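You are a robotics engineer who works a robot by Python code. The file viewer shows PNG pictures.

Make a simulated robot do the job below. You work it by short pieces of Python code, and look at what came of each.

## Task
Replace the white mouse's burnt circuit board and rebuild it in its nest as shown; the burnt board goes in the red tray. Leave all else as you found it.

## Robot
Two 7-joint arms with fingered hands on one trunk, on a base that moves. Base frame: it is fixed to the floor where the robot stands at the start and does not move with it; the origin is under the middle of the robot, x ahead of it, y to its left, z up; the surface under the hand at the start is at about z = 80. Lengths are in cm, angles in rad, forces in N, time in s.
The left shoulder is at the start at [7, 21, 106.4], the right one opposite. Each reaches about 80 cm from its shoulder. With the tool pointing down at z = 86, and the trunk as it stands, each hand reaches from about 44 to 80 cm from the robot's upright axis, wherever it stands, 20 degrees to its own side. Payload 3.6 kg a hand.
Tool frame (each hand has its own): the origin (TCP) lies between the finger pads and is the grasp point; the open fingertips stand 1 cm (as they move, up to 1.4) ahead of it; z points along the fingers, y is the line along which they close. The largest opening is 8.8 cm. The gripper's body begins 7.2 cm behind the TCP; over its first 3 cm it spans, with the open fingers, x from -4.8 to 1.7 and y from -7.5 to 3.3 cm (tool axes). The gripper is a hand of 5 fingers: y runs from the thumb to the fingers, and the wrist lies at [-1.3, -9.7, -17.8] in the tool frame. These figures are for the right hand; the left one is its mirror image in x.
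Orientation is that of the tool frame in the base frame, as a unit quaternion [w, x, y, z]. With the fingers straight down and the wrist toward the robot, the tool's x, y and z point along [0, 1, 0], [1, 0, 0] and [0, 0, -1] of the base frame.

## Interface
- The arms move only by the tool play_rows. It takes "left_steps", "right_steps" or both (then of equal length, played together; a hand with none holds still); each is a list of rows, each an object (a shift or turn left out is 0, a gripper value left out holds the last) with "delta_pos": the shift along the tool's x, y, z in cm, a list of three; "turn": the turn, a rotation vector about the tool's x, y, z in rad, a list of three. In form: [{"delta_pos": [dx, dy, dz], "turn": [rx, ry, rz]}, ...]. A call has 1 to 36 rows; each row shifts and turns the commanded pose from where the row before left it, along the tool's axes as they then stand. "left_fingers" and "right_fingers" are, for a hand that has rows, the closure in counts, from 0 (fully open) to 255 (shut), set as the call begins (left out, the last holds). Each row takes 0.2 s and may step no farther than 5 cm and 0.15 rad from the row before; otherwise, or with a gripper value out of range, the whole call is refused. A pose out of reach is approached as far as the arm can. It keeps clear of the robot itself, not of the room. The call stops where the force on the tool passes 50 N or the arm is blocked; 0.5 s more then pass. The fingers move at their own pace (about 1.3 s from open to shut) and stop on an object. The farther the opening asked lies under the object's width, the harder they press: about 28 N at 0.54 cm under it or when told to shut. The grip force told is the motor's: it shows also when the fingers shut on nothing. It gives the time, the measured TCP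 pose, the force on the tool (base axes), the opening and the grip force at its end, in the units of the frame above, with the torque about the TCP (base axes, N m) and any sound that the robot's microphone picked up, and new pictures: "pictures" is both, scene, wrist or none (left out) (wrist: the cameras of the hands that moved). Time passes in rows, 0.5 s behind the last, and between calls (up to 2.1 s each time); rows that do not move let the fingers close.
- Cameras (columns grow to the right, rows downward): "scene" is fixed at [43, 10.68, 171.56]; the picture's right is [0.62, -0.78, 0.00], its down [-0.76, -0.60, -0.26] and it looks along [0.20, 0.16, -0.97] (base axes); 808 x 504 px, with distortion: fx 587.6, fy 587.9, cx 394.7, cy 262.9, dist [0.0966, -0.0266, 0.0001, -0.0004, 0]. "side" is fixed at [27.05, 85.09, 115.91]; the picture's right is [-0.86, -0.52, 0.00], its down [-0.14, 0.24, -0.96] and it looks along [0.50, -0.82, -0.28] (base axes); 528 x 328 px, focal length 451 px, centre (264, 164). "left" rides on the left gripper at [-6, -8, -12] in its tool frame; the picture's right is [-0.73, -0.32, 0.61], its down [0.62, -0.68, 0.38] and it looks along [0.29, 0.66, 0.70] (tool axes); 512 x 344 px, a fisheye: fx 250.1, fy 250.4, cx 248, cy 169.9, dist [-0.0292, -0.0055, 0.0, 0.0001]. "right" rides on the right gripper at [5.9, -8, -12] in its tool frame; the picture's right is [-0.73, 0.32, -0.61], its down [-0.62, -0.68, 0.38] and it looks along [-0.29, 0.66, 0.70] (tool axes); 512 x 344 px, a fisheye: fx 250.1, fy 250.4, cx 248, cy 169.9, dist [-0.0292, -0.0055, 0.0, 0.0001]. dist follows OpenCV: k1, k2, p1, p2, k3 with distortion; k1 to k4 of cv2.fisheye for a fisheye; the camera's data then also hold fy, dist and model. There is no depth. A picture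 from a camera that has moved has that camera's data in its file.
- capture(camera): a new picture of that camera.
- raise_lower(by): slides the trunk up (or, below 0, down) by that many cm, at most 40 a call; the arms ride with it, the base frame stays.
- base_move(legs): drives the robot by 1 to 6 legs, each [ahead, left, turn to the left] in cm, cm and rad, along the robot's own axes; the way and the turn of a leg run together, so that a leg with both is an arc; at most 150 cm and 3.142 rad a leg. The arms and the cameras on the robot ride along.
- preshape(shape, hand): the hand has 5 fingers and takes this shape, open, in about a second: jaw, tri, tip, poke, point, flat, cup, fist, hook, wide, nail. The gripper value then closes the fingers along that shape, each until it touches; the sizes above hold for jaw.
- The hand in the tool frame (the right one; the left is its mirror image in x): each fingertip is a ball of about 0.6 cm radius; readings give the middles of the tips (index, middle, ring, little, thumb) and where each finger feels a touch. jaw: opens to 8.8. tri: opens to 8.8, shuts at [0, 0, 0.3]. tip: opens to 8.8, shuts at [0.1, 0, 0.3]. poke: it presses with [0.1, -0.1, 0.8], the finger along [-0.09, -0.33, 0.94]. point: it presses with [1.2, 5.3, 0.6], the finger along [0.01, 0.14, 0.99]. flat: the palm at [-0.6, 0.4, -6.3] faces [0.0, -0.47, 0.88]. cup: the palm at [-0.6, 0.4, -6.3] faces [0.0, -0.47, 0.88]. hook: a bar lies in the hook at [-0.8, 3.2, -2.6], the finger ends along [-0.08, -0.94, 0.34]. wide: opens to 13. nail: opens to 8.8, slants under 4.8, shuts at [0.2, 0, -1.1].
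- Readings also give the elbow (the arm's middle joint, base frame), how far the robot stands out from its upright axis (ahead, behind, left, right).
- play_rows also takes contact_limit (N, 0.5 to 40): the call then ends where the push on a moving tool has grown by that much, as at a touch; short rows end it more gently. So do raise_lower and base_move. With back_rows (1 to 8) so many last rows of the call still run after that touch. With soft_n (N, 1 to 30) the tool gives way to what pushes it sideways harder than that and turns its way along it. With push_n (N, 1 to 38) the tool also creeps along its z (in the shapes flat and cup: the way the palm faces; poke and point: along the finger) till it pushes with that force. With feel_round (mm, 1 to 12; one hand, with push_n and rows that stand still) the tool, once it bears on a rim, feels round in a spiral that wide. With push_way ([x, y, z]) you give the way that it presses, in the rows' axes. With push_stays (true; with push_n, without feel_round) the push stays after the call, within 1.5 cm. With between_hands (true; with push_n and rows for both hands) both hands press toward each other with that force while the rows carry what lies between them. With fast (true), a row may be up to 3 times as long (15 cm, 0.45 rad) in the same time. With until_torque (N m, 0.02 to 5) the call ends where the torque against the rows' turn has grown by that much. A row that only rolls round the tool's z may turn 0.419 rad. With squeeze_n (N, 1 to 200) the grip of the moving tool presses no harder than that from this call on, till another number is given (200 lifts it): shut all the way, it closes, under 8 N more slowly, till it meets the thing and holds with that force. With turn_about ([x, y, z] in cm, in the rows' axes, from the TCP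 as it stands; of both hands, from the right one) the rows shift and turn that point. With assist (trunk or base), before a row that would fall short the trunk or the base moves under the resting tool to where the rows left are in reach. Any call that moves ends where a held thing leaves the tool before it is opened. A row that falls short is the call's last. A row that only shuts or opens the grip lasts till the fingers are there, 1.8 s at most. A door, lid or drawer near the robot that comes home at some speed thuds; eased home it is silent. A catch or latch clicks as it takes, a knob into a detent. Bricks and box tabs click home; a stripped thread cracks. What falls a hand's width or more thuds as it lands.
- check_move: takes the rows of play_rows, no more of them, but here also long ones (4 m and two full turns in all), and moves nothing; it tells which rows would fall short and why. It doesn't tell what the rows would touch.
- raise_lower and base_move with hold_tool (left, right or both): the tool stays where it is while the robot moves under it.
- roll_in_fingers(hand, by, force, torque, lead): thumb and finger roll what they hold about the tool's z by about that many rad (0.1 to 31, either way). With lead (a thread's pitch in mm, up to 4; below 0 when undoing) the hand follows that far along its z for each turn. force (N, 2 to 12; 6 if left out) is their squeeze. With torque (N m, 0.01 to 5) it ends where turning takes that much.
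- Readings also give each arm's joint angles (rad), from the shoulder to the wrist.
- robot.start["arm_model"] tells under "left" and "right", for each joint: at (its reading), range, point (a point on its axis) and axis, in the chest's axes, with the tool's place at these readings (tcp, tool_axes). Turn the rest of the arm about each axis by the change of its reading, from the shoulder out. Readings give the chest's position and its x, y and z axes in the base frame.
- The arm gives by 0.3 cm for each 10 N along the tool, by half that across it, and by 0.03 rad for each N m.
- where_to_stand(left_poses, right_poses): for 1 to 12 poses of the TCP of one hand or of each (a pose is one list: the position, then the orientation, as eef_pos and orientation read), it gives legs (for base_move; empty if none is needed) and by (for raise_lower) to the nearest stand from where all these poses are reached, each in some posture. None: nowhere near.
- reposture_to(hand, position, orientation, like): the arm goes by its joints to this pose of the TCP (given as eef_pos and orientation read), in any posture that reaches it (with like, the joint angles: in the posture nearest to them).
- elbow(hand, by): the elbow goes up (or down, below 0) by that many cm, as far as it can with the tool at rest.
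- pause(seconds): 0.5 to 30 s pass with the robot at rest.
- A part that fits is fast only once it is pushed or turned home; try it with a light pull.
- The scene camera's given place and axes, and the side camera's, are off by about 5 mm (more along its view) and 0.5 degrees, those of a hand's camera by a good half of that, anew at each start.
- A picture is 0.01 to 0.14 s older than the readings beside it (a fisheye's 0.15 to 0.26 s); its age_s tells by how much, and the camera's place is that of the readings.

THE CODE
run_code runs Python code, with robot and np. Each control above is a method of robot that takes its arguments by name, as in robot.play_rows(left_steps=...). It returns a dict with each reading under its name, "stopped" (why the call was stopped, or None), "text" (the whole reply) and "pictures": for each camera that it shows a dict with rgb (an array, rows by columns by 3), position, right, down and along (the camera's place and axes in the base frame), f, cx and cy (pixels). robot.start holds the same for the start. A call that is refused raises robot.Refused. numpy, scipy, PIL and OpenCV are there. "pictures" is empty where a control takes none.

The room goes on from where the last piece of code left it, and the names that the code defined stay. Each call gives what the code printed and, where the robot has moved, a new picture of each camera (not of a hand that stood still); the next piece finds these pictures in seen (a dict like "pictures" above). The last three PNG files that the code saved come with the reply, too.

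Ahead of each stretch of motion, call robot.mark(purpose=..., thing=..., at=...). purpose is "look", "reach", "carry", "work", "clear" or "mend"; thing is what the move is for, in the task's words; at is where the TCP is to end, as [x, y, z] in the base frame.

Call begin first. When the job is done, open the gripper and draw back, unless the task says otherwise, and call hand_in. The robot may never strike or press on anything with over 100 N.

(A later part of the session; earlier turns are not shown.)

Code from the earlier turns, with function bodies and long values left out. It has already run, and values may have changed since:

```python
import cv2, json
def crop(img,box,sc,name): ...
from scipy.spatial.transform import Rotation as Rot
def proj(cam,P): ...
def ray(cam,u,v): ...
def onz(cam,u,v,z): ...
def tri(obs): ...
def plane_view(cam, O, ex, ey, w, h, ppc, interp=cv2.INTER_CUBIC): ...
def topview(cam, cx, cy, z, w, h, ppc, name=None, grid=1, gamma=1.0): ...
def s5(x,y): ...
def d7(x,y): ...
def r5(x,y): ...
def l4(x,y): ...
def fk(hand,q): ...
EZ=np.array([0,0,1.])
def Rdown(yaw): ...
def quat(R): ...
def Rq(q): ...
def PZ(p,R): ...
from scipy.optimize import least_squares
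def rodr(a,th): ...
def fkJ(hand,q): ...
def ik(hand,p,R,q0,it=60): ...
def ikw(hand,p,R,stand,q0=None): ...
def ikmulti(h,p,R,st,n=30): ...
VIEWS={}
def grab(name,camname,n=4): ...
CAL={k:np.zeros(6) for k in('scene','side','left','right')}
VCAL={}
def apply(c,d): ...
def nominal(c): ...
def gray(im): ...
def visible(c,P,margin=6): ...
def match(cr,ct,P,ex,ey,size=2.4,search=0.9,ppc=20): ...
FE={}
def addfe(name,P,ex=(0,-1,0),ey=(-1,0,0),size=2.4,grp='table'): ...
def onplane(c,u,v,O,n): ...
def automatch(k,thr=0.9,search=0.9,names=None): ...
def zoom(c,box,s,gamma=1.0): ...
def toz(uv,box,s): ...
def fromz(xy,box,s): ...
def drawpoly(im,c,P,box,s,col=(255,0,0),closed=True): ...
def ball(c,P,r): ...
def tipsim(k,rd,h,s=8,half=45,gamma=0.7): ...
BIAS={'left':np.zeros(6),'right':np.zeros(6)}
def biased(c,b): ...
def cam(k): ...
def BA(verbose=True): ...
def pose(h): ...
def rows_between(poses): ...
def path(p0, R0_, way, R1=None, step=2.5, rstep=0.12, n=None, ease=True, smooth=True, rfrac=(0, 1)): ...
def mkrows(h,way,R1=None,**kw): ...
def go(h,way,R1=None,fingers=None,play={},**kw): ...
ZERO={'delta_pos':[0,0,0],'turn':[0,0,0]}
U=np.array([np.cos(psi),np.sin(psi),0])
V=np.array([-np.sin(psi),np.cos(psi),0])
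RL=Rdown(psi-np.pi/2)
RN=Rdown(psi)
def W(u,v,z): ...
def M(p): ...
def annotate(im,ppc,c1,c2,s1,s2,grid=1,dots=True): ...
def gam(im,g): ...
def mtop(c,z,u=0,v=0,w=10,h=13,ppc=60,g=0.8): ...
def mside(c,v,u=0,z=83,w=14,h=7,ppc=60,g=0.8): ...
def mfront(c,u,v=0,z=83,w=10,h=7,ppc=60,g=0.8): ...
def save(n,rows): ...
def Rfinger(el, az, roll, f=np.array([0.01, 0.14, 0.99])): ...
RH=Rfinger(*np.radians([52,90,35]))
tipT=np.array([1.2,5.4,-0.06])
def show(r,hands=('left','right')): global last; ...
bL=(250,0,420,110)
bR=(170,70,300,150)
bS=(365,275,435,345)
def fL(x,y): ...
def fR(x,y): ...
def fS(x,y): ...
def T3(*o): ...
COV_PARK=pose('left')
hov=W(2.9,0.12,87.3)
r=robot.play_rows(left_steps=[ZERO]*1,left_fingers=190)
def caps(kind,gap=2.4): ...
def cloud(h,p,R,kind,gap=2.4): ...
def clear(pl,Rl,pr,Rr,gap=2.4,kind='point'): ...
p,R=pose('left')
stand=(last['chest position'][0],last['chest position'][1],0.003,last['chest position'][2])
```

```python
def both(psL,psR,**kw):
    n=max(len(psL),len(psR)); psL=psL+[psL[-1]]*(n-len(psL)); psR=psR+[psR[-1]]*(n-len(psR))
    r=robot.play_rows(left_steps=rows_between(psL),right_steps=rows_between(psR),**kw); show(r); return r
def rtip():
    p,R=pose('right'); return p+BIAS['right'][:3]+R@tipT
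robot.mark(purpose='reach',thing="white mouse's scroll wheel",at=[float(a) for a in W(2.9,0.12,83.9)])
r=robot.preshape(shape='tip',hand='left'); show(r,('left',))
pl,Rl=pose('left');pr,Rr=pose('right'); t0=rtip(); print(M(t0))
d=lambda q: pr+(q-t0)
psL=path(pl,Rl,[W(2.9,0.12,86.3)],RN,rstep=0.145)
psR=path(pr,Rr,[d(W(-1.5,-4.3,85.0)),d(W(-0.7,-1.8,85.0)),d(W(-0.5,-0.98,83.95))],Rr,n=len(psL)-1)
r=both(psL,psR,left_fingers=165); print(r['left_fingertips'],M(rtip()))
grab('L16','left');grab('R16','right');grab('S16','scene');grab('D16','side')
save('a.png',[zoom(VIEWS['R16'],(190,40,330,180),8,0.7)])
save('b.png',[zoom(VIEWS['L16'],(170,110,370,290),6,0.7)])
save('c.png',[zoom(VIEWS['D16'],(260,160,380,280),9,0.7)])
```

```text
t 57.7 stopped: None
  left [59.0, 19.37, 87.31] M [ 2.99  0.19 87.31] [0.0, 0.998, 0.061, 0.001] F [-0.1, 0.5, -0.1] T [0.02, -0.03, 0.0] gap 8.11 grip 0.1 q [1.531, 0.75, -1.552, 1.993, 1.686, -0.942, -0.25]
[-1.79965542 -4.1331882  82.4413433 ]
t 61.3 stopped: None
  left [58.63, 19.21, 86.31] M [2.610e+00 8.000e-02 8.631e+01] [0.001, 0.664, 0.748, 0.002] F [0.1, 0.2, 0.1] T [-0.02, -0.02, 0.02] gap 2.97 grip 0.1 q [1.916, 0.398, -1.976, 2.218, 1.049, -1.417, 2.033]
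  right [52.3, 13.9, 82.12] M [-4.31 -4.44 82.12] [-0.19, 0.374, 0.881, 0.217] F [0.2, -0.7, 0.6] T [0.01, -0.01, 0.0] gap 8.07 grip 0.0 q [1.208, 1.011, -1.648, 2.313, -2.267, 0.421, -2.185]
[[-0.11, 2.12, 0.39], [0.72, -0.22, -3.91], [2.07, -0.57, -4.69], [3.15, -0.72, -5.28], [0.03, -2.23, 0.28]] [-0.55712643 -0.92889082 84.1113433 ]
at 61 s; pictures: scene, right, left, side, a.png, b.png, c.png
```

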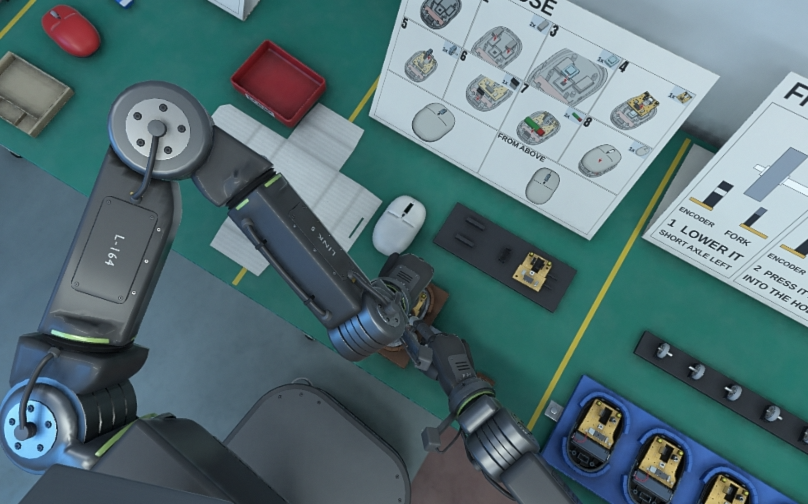

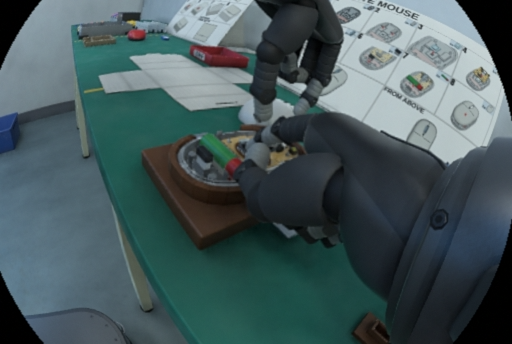

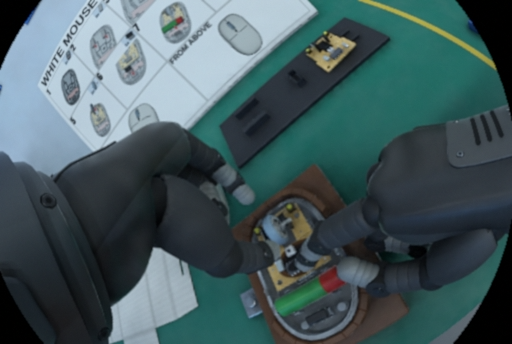

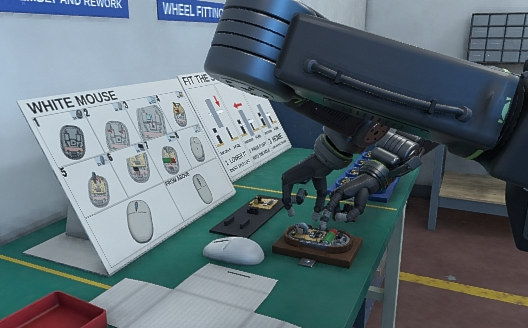

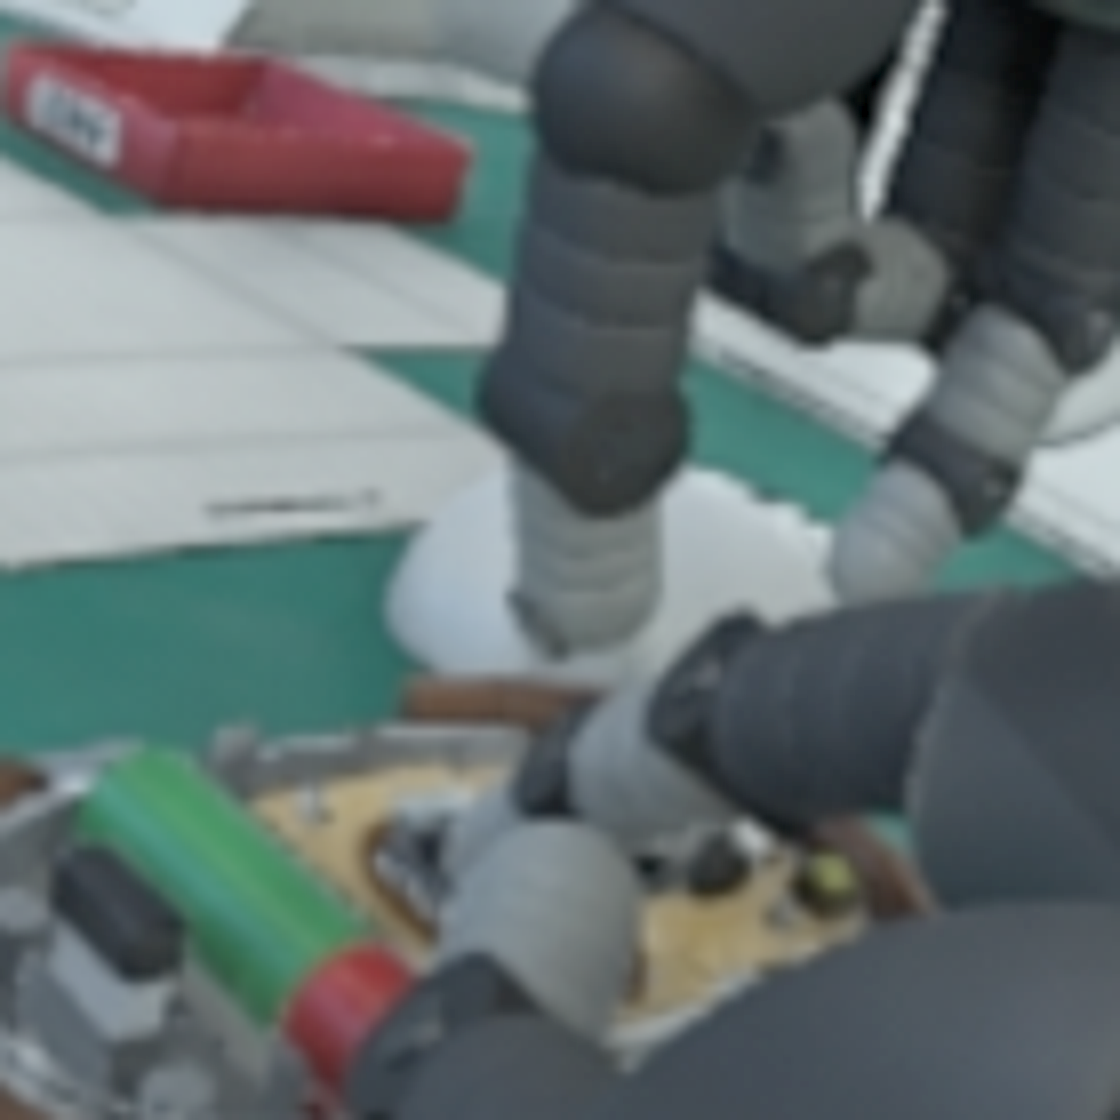

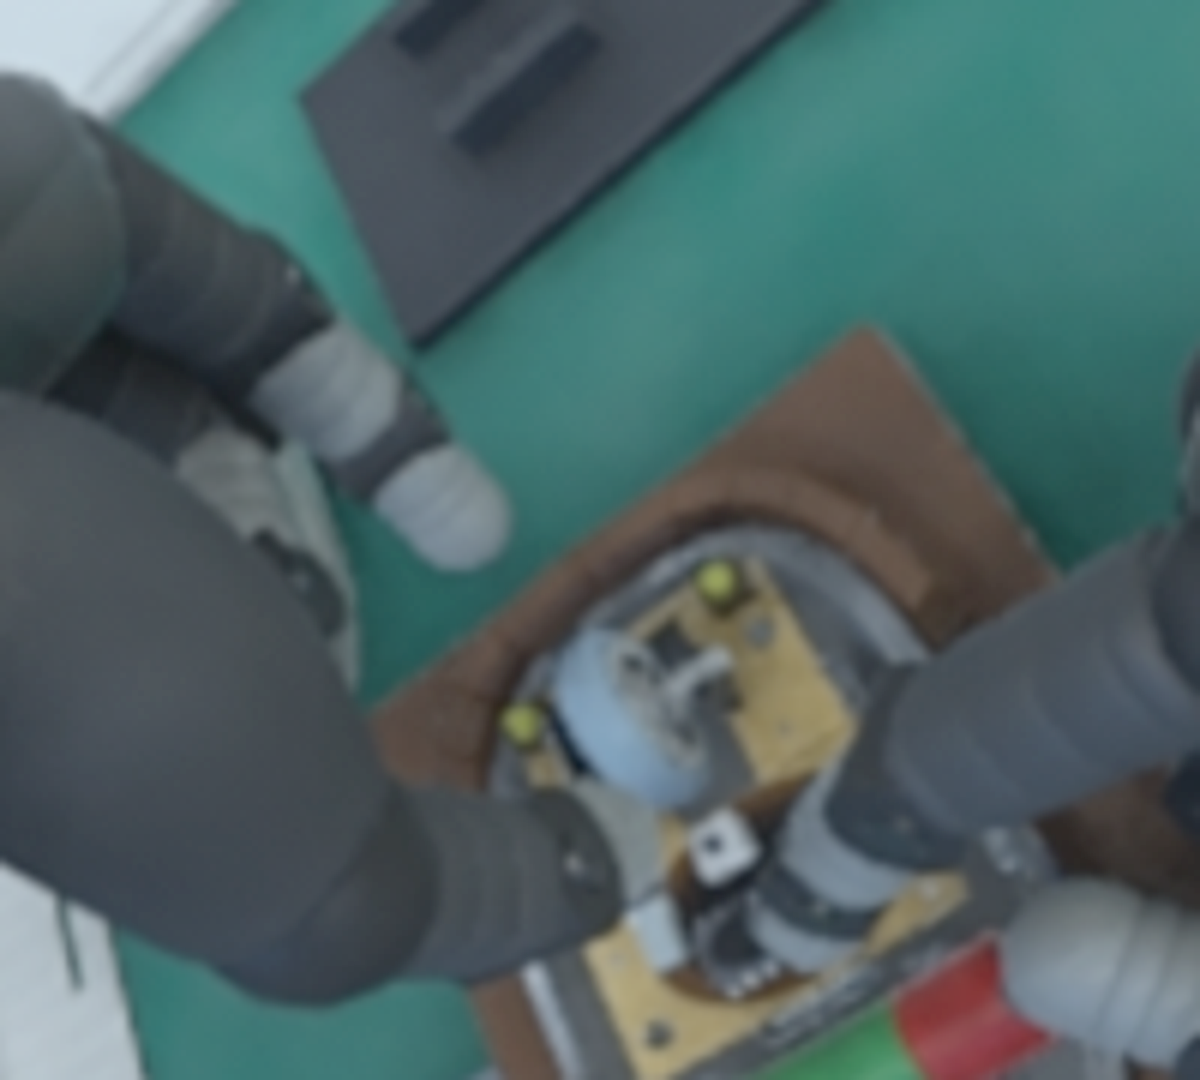

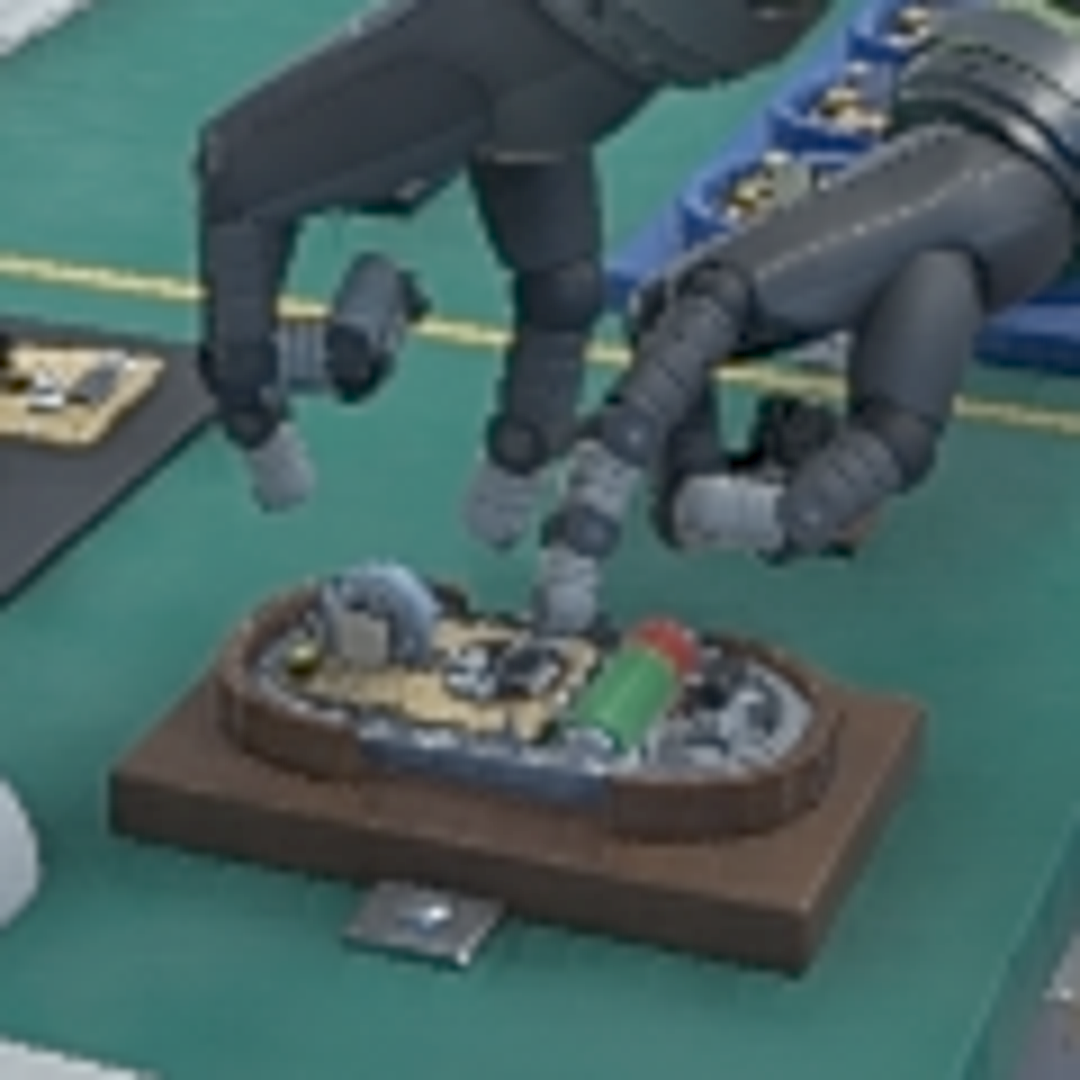

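```python
r=robot.elbow(hand='left',by=4); show(r,('left',)); print(r['left_elbow'])
grab('L17','left');grab('D17','side');grab('R17','right')
print(automatch('L17',0.88)); BA(False); print(VCAL['L17'].round(3), CAL['left'].round(4))
BM={'RR':(-0.97,-2.2,82.4),'RL':(-0.95,2.37,82.4),'sL':(1.57,2.37,82.4),'sR':(1.57,-2.2,82.4),'bR':(3.89,-1.47,82.95),'bL':(3.88,1.62,82.95),'dpi':(1.13,0.11,82.83),'pRL':(-0.43,1.93,82.4),'pFR':(3.15,-1.47,82.4)}
OUT=[(-0.96,-2.2),(-0.96,2.37),(1.57,2.37),(1.57,2.1),(4.3,2.1),(4.3,-1.92),(1.57,-1.92),(1.57,-2.2)]
def drawpts(im,c,P,box,s,col=(255,0,0)):
    for q in toz(proj(c,P),box,s): cv2.drawMarker(im,tuple(int(round(a)) for a in q),col,cv2.MARKER_CROSS,9,1)
def drawboard(im,c,box,s,F=lambda p:W(*p),col=(255,0,0)):
    drawpoly(im,c,[F((u,v,82.4)) for u,v in OUT],box,s,col); drawpts(im,c,[F(p) for p in BM.values()],box,s,col)
def drawwheel(im,c,box,s,ctr,ax=None,col=(255,255,0),r=1.15,w=0.3):
    ax=V if ax is None else ax; a=np.cross(ax,EZ);a/=np.linalg.norm(a);b=np.cross(a,ax);t=np.linspace(0,2*np.pi,40)[:,None]
    for o in(-w,w): drawpoly(im,c,ctr+o*ax+r*(np.cos(t)*a+np.sin(t)*b),box,s,col)
    drawpoly(im,c,[ctr-0.36*ax,ctr-1.33*ax],box,s,col,False)
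o=[]
for k,b in(('L17',(245,190,335,290)),('L15',(265,170,355,270))):
    c=cam(k);im=zoom(c,b,8.5,0.7);drawboard(im,c,b,8.5);drawwheel(im,c,b,8.5,W(2.9,0.12,83.1));o.append(im)
save('a.png',[o])
```

```text
t 62.2 stopped: None
  left [58.61, 19.17, 86.34] M [2.580e+00 4.000e-02 8.634e+01] [0.002, 0.664, 0.748, 0.002] F [0.5, -0.1, -0.6] T [0.01, 0.02, -0.01] gap 2.97 grip 0.1 q [2.054, 0.33, -2.11, 2.218, 1.096, -1.281, 2.112]
[49.33, 44.68, 118.82]
18
[ 0.083 -0.022 -0.095  0.001  0.001  0.001] [ 0.004  -0.1538  0.2422  0.0019  0.0048  0.0011]
at 62 s; pictures: scene, side, a.png
```

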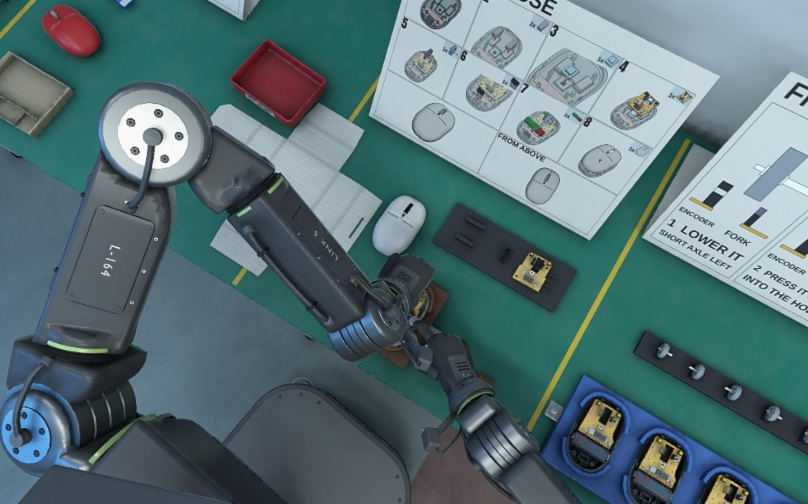

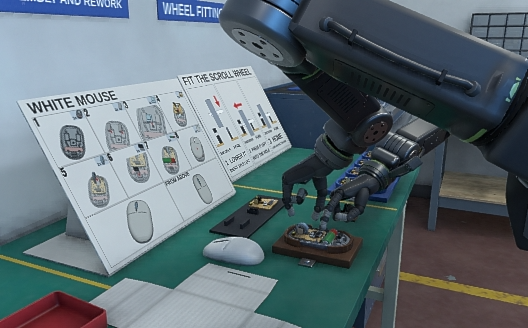

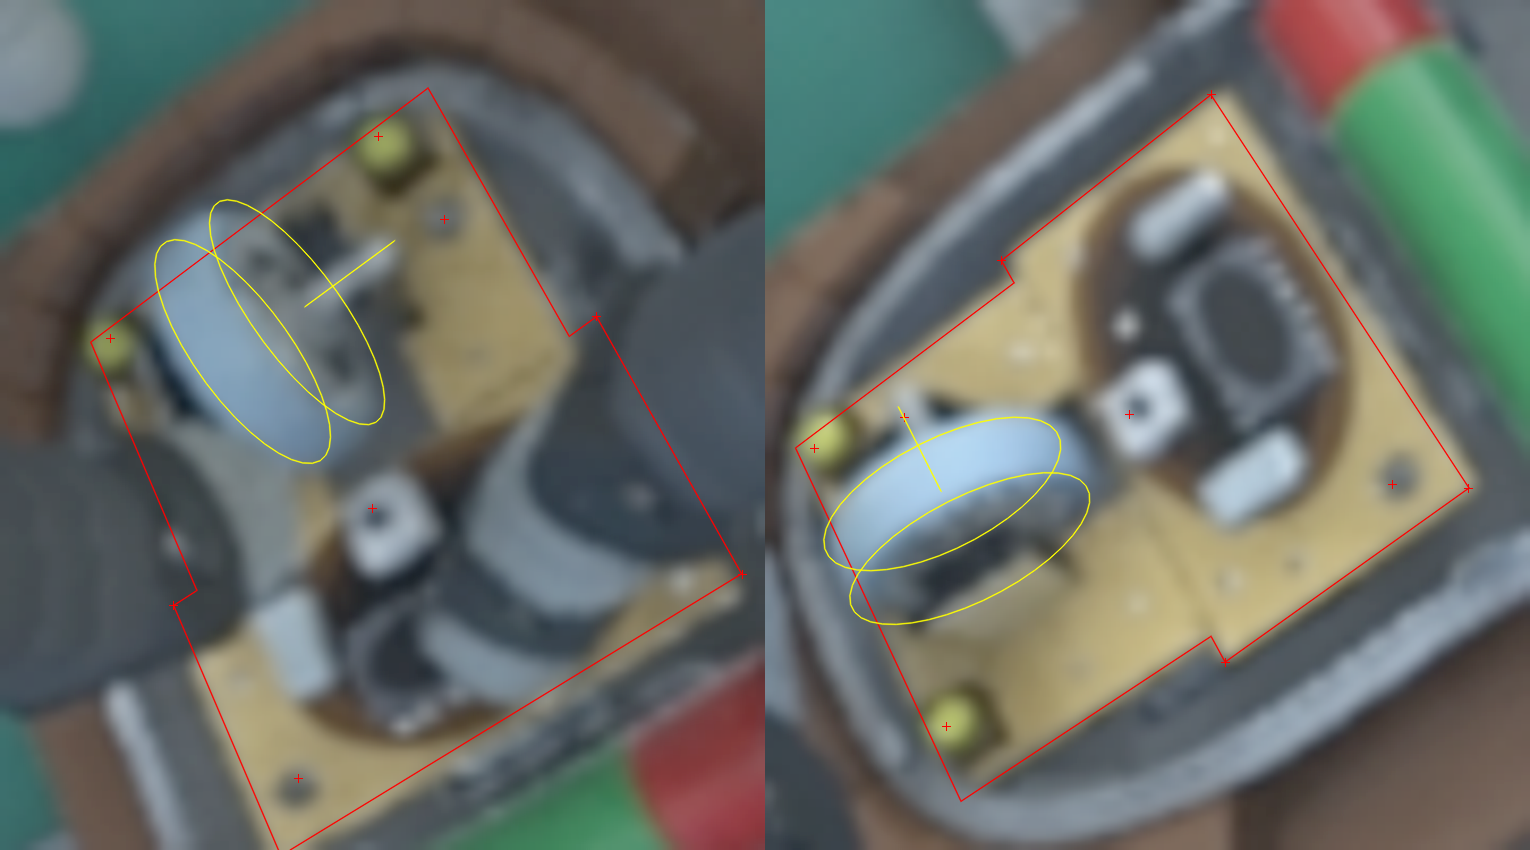

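```python
def addobs(name,k,uv,P=None):
    if name not in FE: FE[name]=dict(P=np.array(P,float),obs={},grp='b')
    FE[name]['obs'][k]=np.array(uv,float)
b17=(245,190);b15=(265,170)
picks={'bR':[fL(318,402),fR(1238,497),fS(822,293),('L17',*fromz((381,146),b17,8.5)),('L15',*fromz((59,437),b15,8.5))],
'bL':[fL(479,510),fS(582,148),('L17',*fromz((108,345),b17,8.5)),('L15',*fromz((188,722),b15,8.5))],
'dpi':[fL(598,270),fR(874,462),fS(566,428),('L17',*fromz((377,517),b17,8.5)),('L15',*fromz((373,408),b15,8.5))],
'pRL':[fS(352,466),('L17',*fromz((296,788),b17,8.5)),('L15',*fromz((633,476),b15,8.5))],
'pFR':[fS(792,352),('L17',*fromz((443,221),b17,8.5))],
'RR':[fL(628,116),fR(850,685),fS(645,703),('L15',*fromz((460,88),b15,8.5))],
'RL':[fL(908,238),fS(292,487),fR(505,412),('L15',*fromz((713,485),b15,8.5))],
'sL':[fL(724,407),fS(412,297),('L15',*fromz((467,660),b15,8.5))]}
for n,o in picks.items():
    for k,u,v in o: addobs('b_'+n,k,(u,v),W(*BM[n]))
BA(False)
for n in picks: print(n,M(FE['b_'+n]['P']).round(2))
c=cam('L17'); print('true tcp',M(c['tcp']).round(2),VCAL['L17'].round(3),CAL['left'].round(4),BIAS['right'].round(3))
print('axle end',T3(fR(1150,478),fS(752,348),('L17',*fromz((395,250),b17,8.5))))
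print('wheel',T3(fL(462,372),fR(1040,410),fS(648,292),('L17',*fromz((268,338),b17,8.5)),('L15',*fromz((198,518),b15,8.5))))
```

```text
bR [ 3.75 -1.46 83.01]
bL [ 3.79  1.64 82.99]
dpi [ 1.03  0.12 82.86]
pRL [-0.52  1.94 82.51]
pFR [ 3.12 -1.46 82.44]
RR [-1.09 -2.17 82.4 ]
RL [-1.03  2.41 82.48]
sL [ 1.5  2.4 82.5]
true tcp [2.660e+00 1.000e-02 8.624e+01] [ 0.081 -0.018 -0.101  0.001  0.001  0.   ] [-0.005  -0.1495  0.2555  0.002   0.0051  0.0008] [-0.056 -0.065  0.125 -0.001  0.     0.001]
axle end (array([ 2.82, -1.18, 83.16]), [array([-0.5,  0. ]), array([0.2, 0.1]), array([-0.3, -0.2])])
wheel (array([ 2.79,  0.15, 83.16]), [array([-0.5, -0.2]), array([-0.4,  0.1]), array([ 0.2, -0.3]), array([0.3, 0.2]), array([0.3, 0. ])])
at 62 s; pictures: none, as the robot has not moved
```

```python
pr,Rr=pose('right'); t0=rtip(); print(M(t0))
dR=W(-0.45,-0.9,83.85)-t0
robot.mark(purpose='work',thing='burnt board (hold it down)',at=[float(a) for a in pr+dR-0.4*EZ])
rows=rows_between(path(pr,Rr,[pr+dR*[1,1,0]],n=1))+[ZERO]*7
r=robot.play_rows(right_steps=rows,push_n=14,push_way=[float(a) for a in Rr.T@-EZ],push_stays=True); show(r,('right',)); print(M(rtip()),r['right_fingertips'][0])
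pl,Rl=pose('left')
robot.mark(purpose='reach',thing="white mouse's scroll wheel",at=[float(a) for a in W(2.85,0.19,83.9)])
dL=W(2.85,0.19,83.9)-cam('L17')['tcp']
r=go('left',[pl+dL*[1,1,0.3],pl+dL],n=5,smooth=False,play=dict(contact_limit=3)); show(r); print(r['left_fingertips'])
grab('L18','left');grab('D18','side');grab('R18','right')
c=cam('L18');b=(215,160,335,280);im=zoom(c,b,8,0.7);drawboard(im,c,b,8);drawwheel(im,c,b,8,W(2.8,0.14,83.16))
save('a.png',[im]);save('b.png',[zoom(VIEWS['D18'],(270,195,360,260),12,0.7)]);save('c.png',[zoom(VIEWS['R18'],(190,60,330,180),8,0.7)])
```

```text
[-0.69881496 -0.90253622 84.19945333]
t 64.4 stopped: None
  right [52.46, 13.97, 80.94] M [-4.14 -4.39 80.94] [-0.186, 0.368, 0.881, 0.231] F [-2.8, -2.9, 14.9] T [0.72, -0.52, 0.03] gap 0.0 grip 0.0 q [1.155, 1.005, -1.646, 2.276, -2.314, 0.365, -2.199]
  | left_mean force: [-0.17, 0.13, 0.05]
  | right_mean force: [-1.76, -3.11, 8.39]
  | right_still pressing with: 14
  | right_touch: [[1.26, 5.8, 0.22], -, -, -, -]
[-0.56666751 -0.85057524 83.17101507] [1.43, 5.61, -0.13]
t 66.2 stopped: None
  left [58.79, 19.48, 83.96] M [ 2.8   0.33 83.96] [0.001, 0.664, 0.748, 0.002] F [0.1, 0.4, 0.1] T [0.01, 0.01, -0.01] gap 2.97 grip 0.2 q [2.059, 0.281, -2.203, 2.204, 1.045, -1.213, 2.178]
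  | right_still pressing with: 14
  | right_touch: [[0.92, 5.65, 0.3], -, -, -, -]
t 66.2 stopped: None
  left [58.79, 19.48, 83.96] M [ 2.8   0.33 83.96] [0.001, 0.664, 0.748, 0.002] F [0.1, 0.4, 0.1] T [0.01, 0.01, -0.01] gap 2.97 grip 0.2 q [2.059, 0.281, -2.203, 2.204, 1.045, -1.213, 2.178]
  right [52.44, 14.1, 81.06] M [-4.15 -4.25 81.06] [-0.185, 0.366, 0.882, 0.232] F [-0.7, 1.1, 16.8] T [0.65, -0.56, 0.12] gap 0.0 grip 0.1 q [1.162, 1.004, -1.648, 2.278, -2.307, 0.363, -2.204]
  | right_still pressing with: 14
  | right_touch: [[0.92, 5.65, 0.3], -, -, -, -]
[[-0.11, 2.12, 0.39], [0.72, -0.22, -3.91], [2.07, -0.57, -4.69], [3.15, -0.72, -5.28], [0.03, -2.23, 0.28]]
at 66 s; pictures: scene, right, left, side, a.png, b.png, c.png
```

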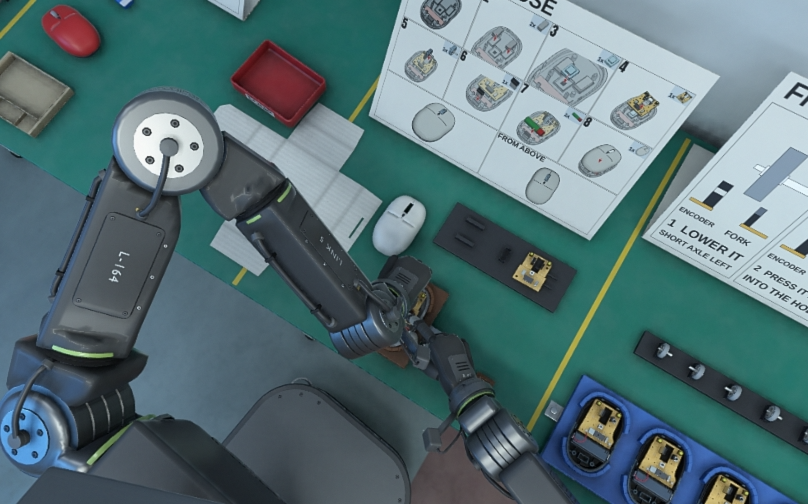

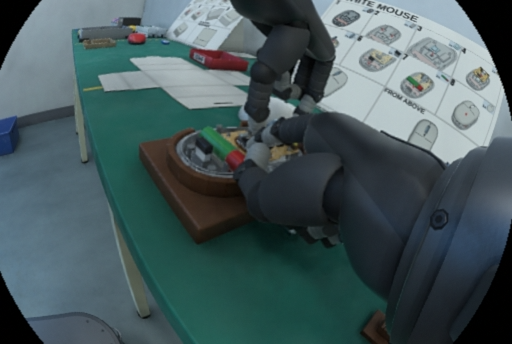

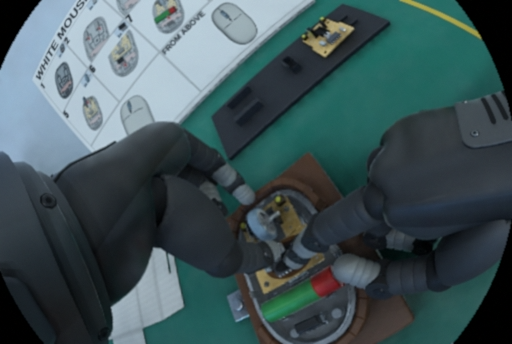

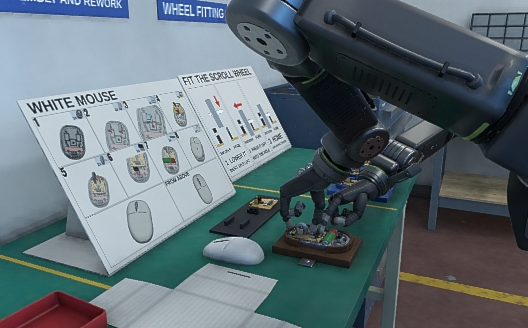

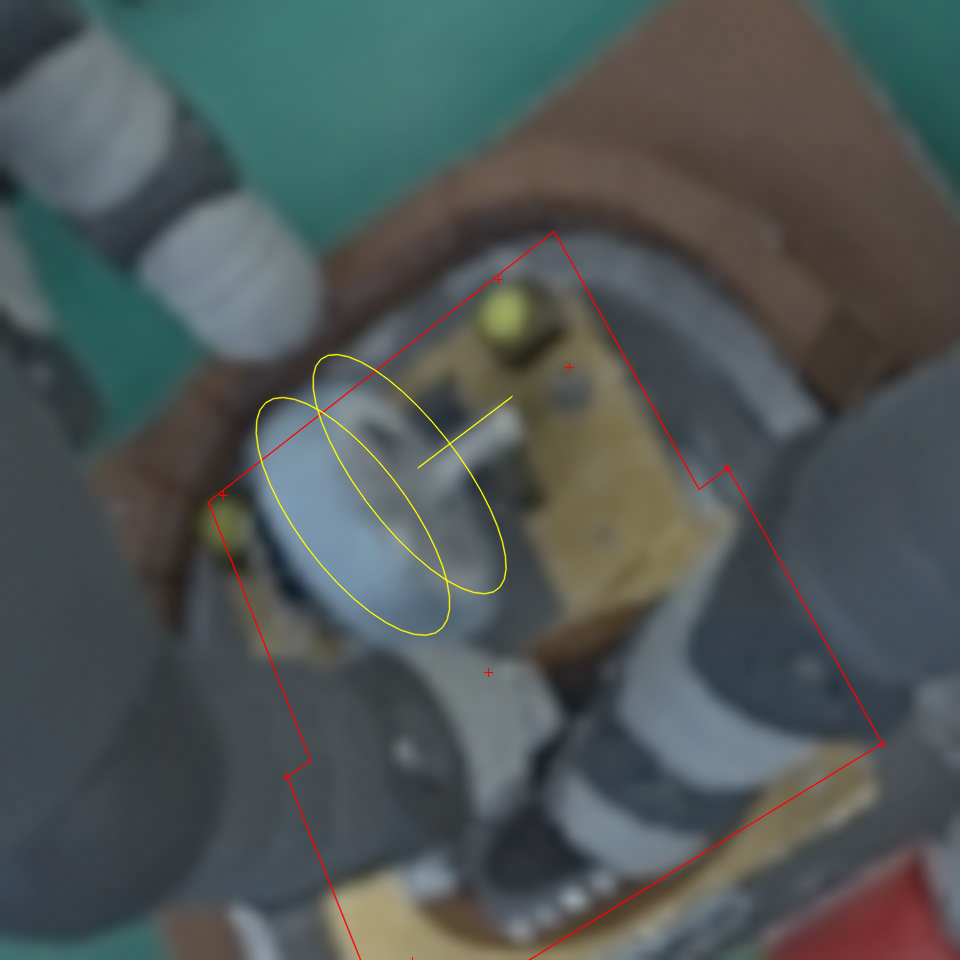

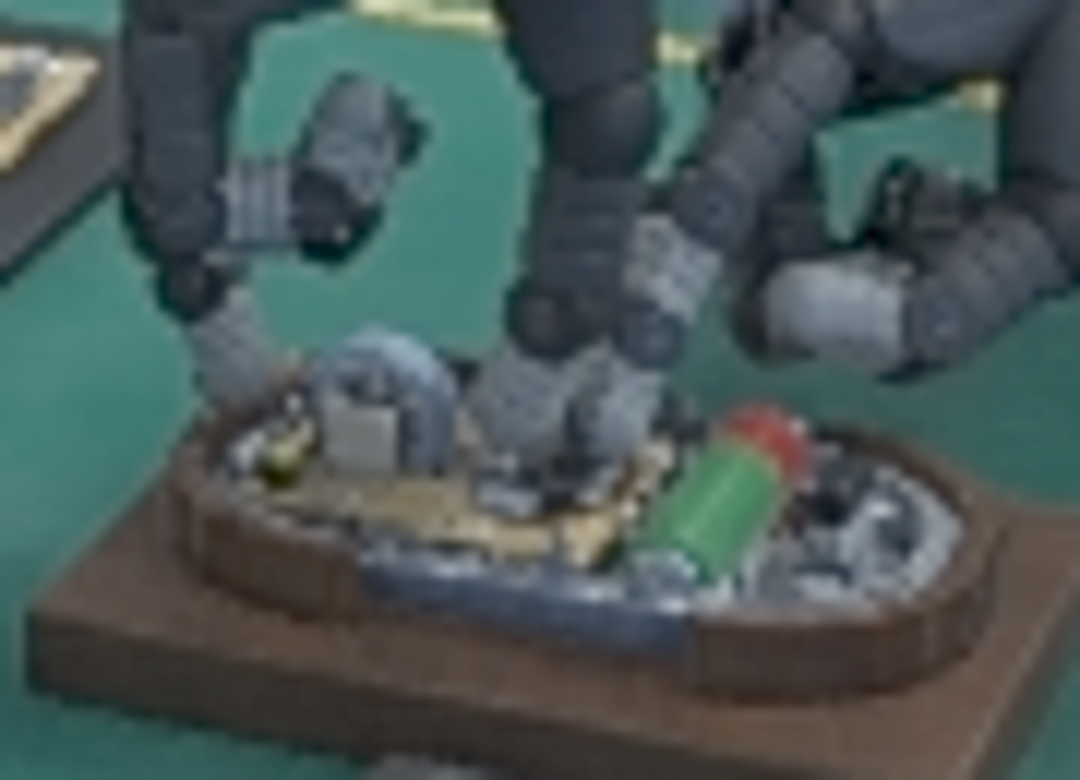

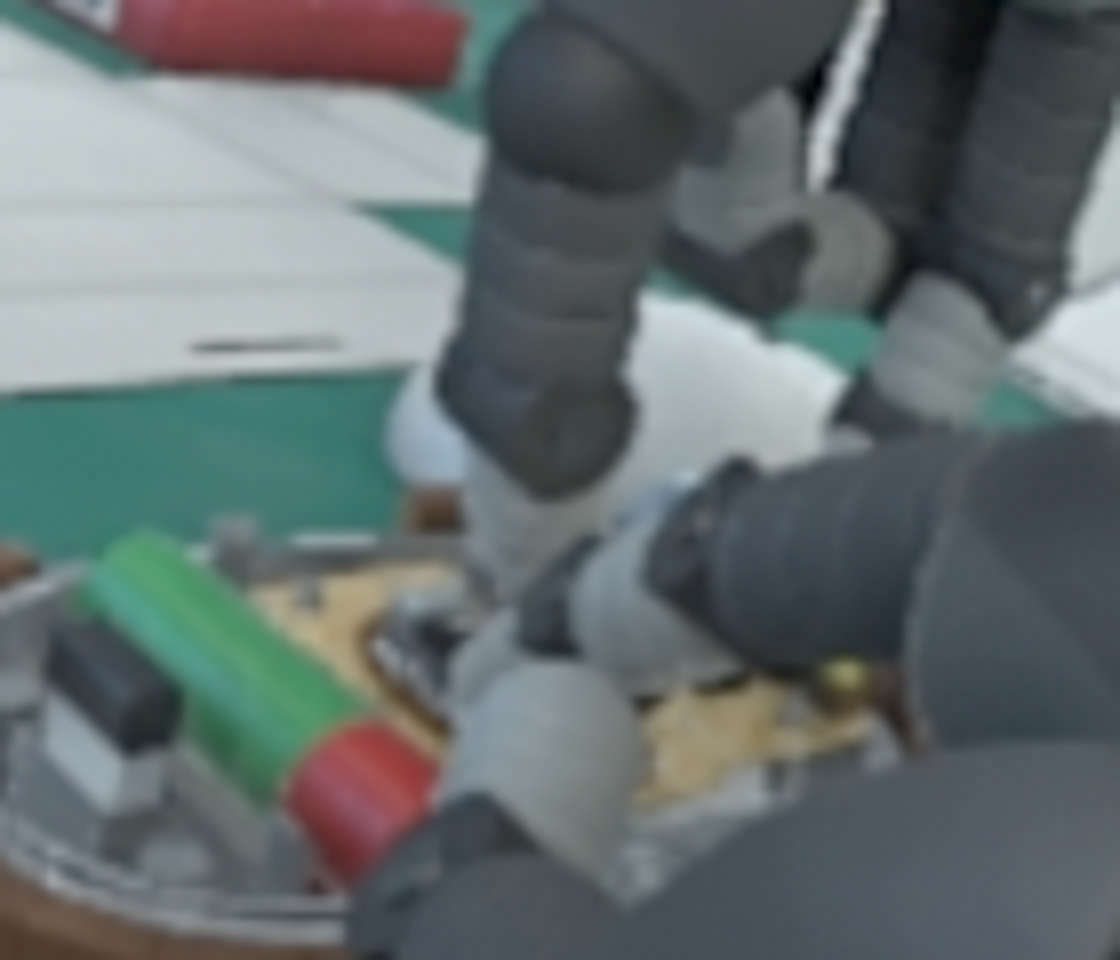

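```python
for n in picks: BM[n]=tuple(M(FE['b_'+n]['P']))
BM['sR']=(1.5,-2.17,82.45); ZB=82.46
OUT=[(-1.06,-2.17),(-1.06,2.41),(1.5,2.41),(1.5,2.13),(4.2,2.13),(4.2,-1.89),(1.5,-1.89),(1.5,-2.17)]
def drawboard(im,c,box,s,F=lambda p:W(*p),col=(255,0,0)):
    drawpoly(im,c,[F((u,v,ZB)) for u,v in OUT],box,s,col); drawpts(im,c,[F(p) for p in BM.values()],box,s,col)
def locate(k,names=None,sp=0.15,sr=0.003,extra=None,thr=0.88):
    VCAL.pop(k,None)
    for it in range(2):
        automatch(k,thr,names=names)
        L=[(f['P'],f['obs'][k]) for n,f in FE.items() if k in f['obs']]+(extra or [])
        P=np.array([a for a,b in L]);uv=np.array([b for a,b in L]); n=VIEWS[k]['name']
        def res(x):
            e=(proj(apply(biased(VIEWS[k],BIAS[n]+x),CAL[n]),P)-uv)/0.25; m=np.linalg.norm(e,axis=1,keepdims=True)+1e-9
            return np.r_[(e/m*np.sqrt(4*np.log1p(m*m/4))).ravel(),x[:3]/sp,x[3:]/sr]
        s=least_squares(res,VCAL.get(k,np.zeros(6)),x_scale=[1,1,1,.03,.03,.03]); VCAL[k]=s.x
    c=cam(k); e=np.linalg.norm(proj(c,P)-uv,axis=1); cov=np.linalg.inv(s.jac.T@s.jac)
    print(k,len(P),'med %.2f'%np.median(e),'corr',s.x.round(3),'sd',np.sqrt(np.diag(cov))[:3].round(2),'tcp M',M(c['tcp']).round(2)); return c
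def bmatch(kref,k,Fref,F,names,size=0.9,search=0.5,thr=0.8):
    # template-match board marks; Fref,F map board coords to world
    out={}; cr=cam(kref);ct=cam(k);ppc=40
    for n in names:
        p=np.array(BM[n]); ex=F(p+[0,-1,0])-F(p);ey=F(p+[-1,0,0])-F(p)
        a=plane_view(cr,Fref(p),Fref(p+[0,-1,0])-Fref(p),Fref(p+[-1,0,0])-Fref(p),size,size,ppc); b=plane_view(ct,F(p),ex,ey,size+2*search,size+2*search,ppc)
        m=cv2.matchTemplate(gray(b),gray(a),cv2.TM_CCOEFF_NORMED); j,i=np.unravel_index(m.argmax(),m.shape)
        if m[j,i]>thr and 0<i<m.shape[1]-1 and 0<j<m.shape[0]-1:
            out[n]=proj(ct,F(p)+ex*(i-(m.shape[1]-1)/2)/ppc+ey*(j-(m.shape[0]-1)/2)/ppc)[0]
    return out
F0=lambda p:W(*p)
def Fpose(x,c0=np.array([1.5,0.12,82.46])):
    x=np.r_[x,np.zeros(6-len(x))]; Rm=Rot.from_rotvec([x[4],x[5],x[3]]).as_matrix()
    return lambda p: W(*(c0+x[:3]+Rm@(np.array(p,float)-c0)))
def fitboard(obs,x0=np.zeros(6),sig=(1,1,0.03,0.2,0.003,0.003)):
    x0=np.array(x0,float)
    def res(x):
        F=Fpose(x); return np.r_[np.concatenate([(proj(cam(k),F(BM[n]))[0]-uv)/0.3 for k,o in obs.items() for n,uv in o.items()]),(x-x0)/sig]
    s=least_squares(res,x0,x_scale=[1,1,1,.3,.3,.3]); cov=np.linalg.inv(s.jac.T@s.jac)
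    print('board',s.x.round(3),'sd',np.sqrt(np.diag(cov)).round(3),'res',(np.abs(s.fun[:-6])*.3).max().round(2),{k:list(o) for k,o in obs.items()}); return s.x
c=locate('L18')
o=bmatch('L17','L18',F0,F0,['bR','bL','pFR','pRL']); x=fitboard({'L18':o})
print('wheel in tool',c['Rt'].T@(Fpose(x)((2.8,0.14,83.16))-c['tcp']))
im=zoom(c,b,8,0.7);drawboard(im,c,b,8,Fpose(x));drawwheel(im,c,b,8,Fpose(x)((2.8,0.14,83.16)))
for t in (last['left_fingertips'][0],last['left_fingertips'][4]): drawpoly(im,c,ball(c,c['tcp']+c['Rt']@np.array(t),0.6),b,8,(0,255,0))
save('a.png',[im])
```

```text
L18 15 med 0.12 corr [ 0.16  -0.053  0.119  0.    -0.     0.002] sd [0.02 0.03 0.02] tcp M [ 2.95  0.26 84.08]
board [ 0.039  0.037 -0.001  0.008 -0.     0.   ] sd [0.019 0.016 0.027 0.006 0.003 0.003] res 0.51 {'L18': ['bR', 'pFR', 'pRL']}
wheel in tool [-0.0687017  -0.11762239  0.91985837]
at 66 s; pictures: a.png
```

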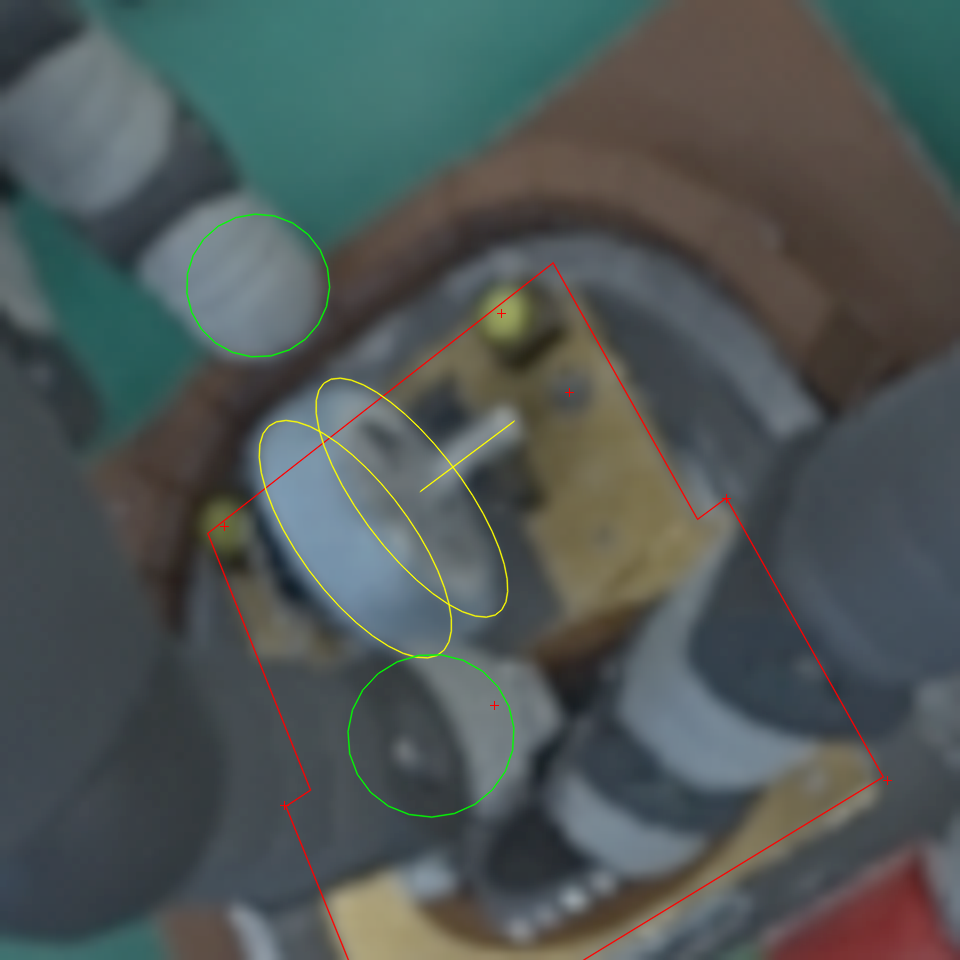

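```python
pl,Rl=pose('left')
robot.mark(purpose='work',thing="white mouse's scroll wheel",at=[float(a) for a in pl+[0,0,0.6]])
rows=rows_between(path(pl,Rl,[pl-0.17*EZ-0.05*U],n=1))
r=robot.play_rows(left_steps=rows+[ZERO]*3,left_fingers=255,squeeze_n=12); show(r); print(r['left_fingertips'])
grab('Lwh','left');grab('Dwh','side'); c=locate('Lwh')
o=bmatch('L17','Lwh',F0,F0,['bR','bL','pFR','pRL']); xw=fitboard({'Lwh':o})
WH_TOOL=c['Rt'].T@(Fpose(xw)((2.8,0.14,83.16))-c['tcp']);print('wheel in tool',WH_TOOL)
pl,Rl=pose('left')
r=go('left',[pl+0.6*EZ],n=6,ease=False,play=dict(contact_limit=9)); show(r); print(r['left_fingertips'])
grab('L19','left');grab('D19','side')
save('a.png',[[zoom(VIEWS['Lwh'],b,6,0.7),zoom(VIEWS['L19'],b,6,0.7)]]);save('b.png',[[zoom(VIEWS[k],(275,200,355,255),9,0.7) for k in('Dwh','D19')]])
```

```text
t 68.2 stopped: None
  left [58.81, 19.45, 83.99] M [ 2.82  0.3  83.99] [0.001, 0.664, 0.748, 0.002] F [-2.8, -0.4, 2.4] T [0.03, 0.03, 0.03] gap 1.69 grip 11.7 q [2.056, 0.279, -2.203, 2.203, 1.044, -1.213, 2.18]
  right [52.61, 14.16, 81.17] M [-3.97 -4.21 81.17] [-0.185, 0.367, 0.882, 0.231] F [1.3, 2.9, 14.6] T [0.55, -0.46, 0.02] gap 0.0 grip 0.1 q [1.169, 1.005, -1.648, 2.279, -2.3, 0.368, -2.204]
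  | left_mean force: [-0.52, 0.38, 1.14]
  | left_touch: [[0.02, 0.99, 0.38], -, -, -, [-0.03, -1.23, 0.21]]
  | right_mean force: [0.59, 2.88, 14.94]
  | right_still pressing with: 14
  | right_touch: [[0.94, 5.64, 0.43], -, -, -, -]
[[-0.09, 1.3, 0.31], [0.72, -0.28, -4.87], [2.12, -0.54, -5.44], [3.04, -0.65, -5.8], [-0.01, -1.66, 0.13]]
Lwh 15 med 0.11 corr [ 0.01  -0.08  -0.053  0.     0.     0.002] sd [0.02 0.03 0.02] tcp M [ 2.82  0.21 83.94]
board [ 0.023  0.025 -0.009  0.004  0.001 -0.   ] sd [0.02  0.019 0.027 0.005 0.003 0.003] res 0.28 {'Lwh': ['bR', 'bL', 'pRL']}
wheel in tool [-0.04647449  0.00410529  0.78588723]
t 69.9 stopped: None
  left [58.81, 19.46, 84.23] M [ 2.82  0.3  84.23] [0.001, 0.663, 0.748, 0.002] F [-1.7, 0.5, -4.5] T [0.0, 0.02, 0.02] gap 1.63 grip 11.8 q [2.066, 0.283, -2.194, 2.206, 1.059, -1.218, 2.171]
  | left_touch: [[-0.09, 0.95, 0.4], -, -, -, [-0.03, -1.3, 0.34]]
  | right_still pressing with: 14
  | right_touch: [[0.89, 5.69, 0.42], -, -, -, -]
t 69.9 stopped: None
  left [58.81, 19.46, 84.23] M [ 2.82  0.3  84.23] [0.001, 0.663, 0.748, 0.002] F [-1.7, 0.5, -4.5] T [0.0, 0.02, 0.02] gap 1.63 grip 11.8 q [2.066, 0.283, -2.194, 2.206, 1.059, -1.218, 2.171]
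  right [52.66, 14.14, 81.19] M [-3.93 -4.24 81.19] [-0.185, 0.367, 0.882, 0.232] F [0.7, 2.7, 14.6] T [0.61, -0.51, 0.02] gap 8.07 grip 0.0 q [1.168, 1.005, -1.644, 2.281, -2.302, 0.37, -2.201]
  | left_touch: [[-0.09, 0.95, 0.4], -, -, -, [-0.03, -1.3, 0.34]]
  | right_still pressing with: 14
  | right_touch: [[0.89, 5.69, 0.42], -, -, -, -]
[[-0.09, 1.16, 0.35], [0.72, -0.28, -4.87], [2.12, -0.54, -5.44], [2.95, -0.57, -5.78], [-0.01, -1.66, 0.13]]
at 70 s; pictures: scene, right, left, side, a.png, b.png
```

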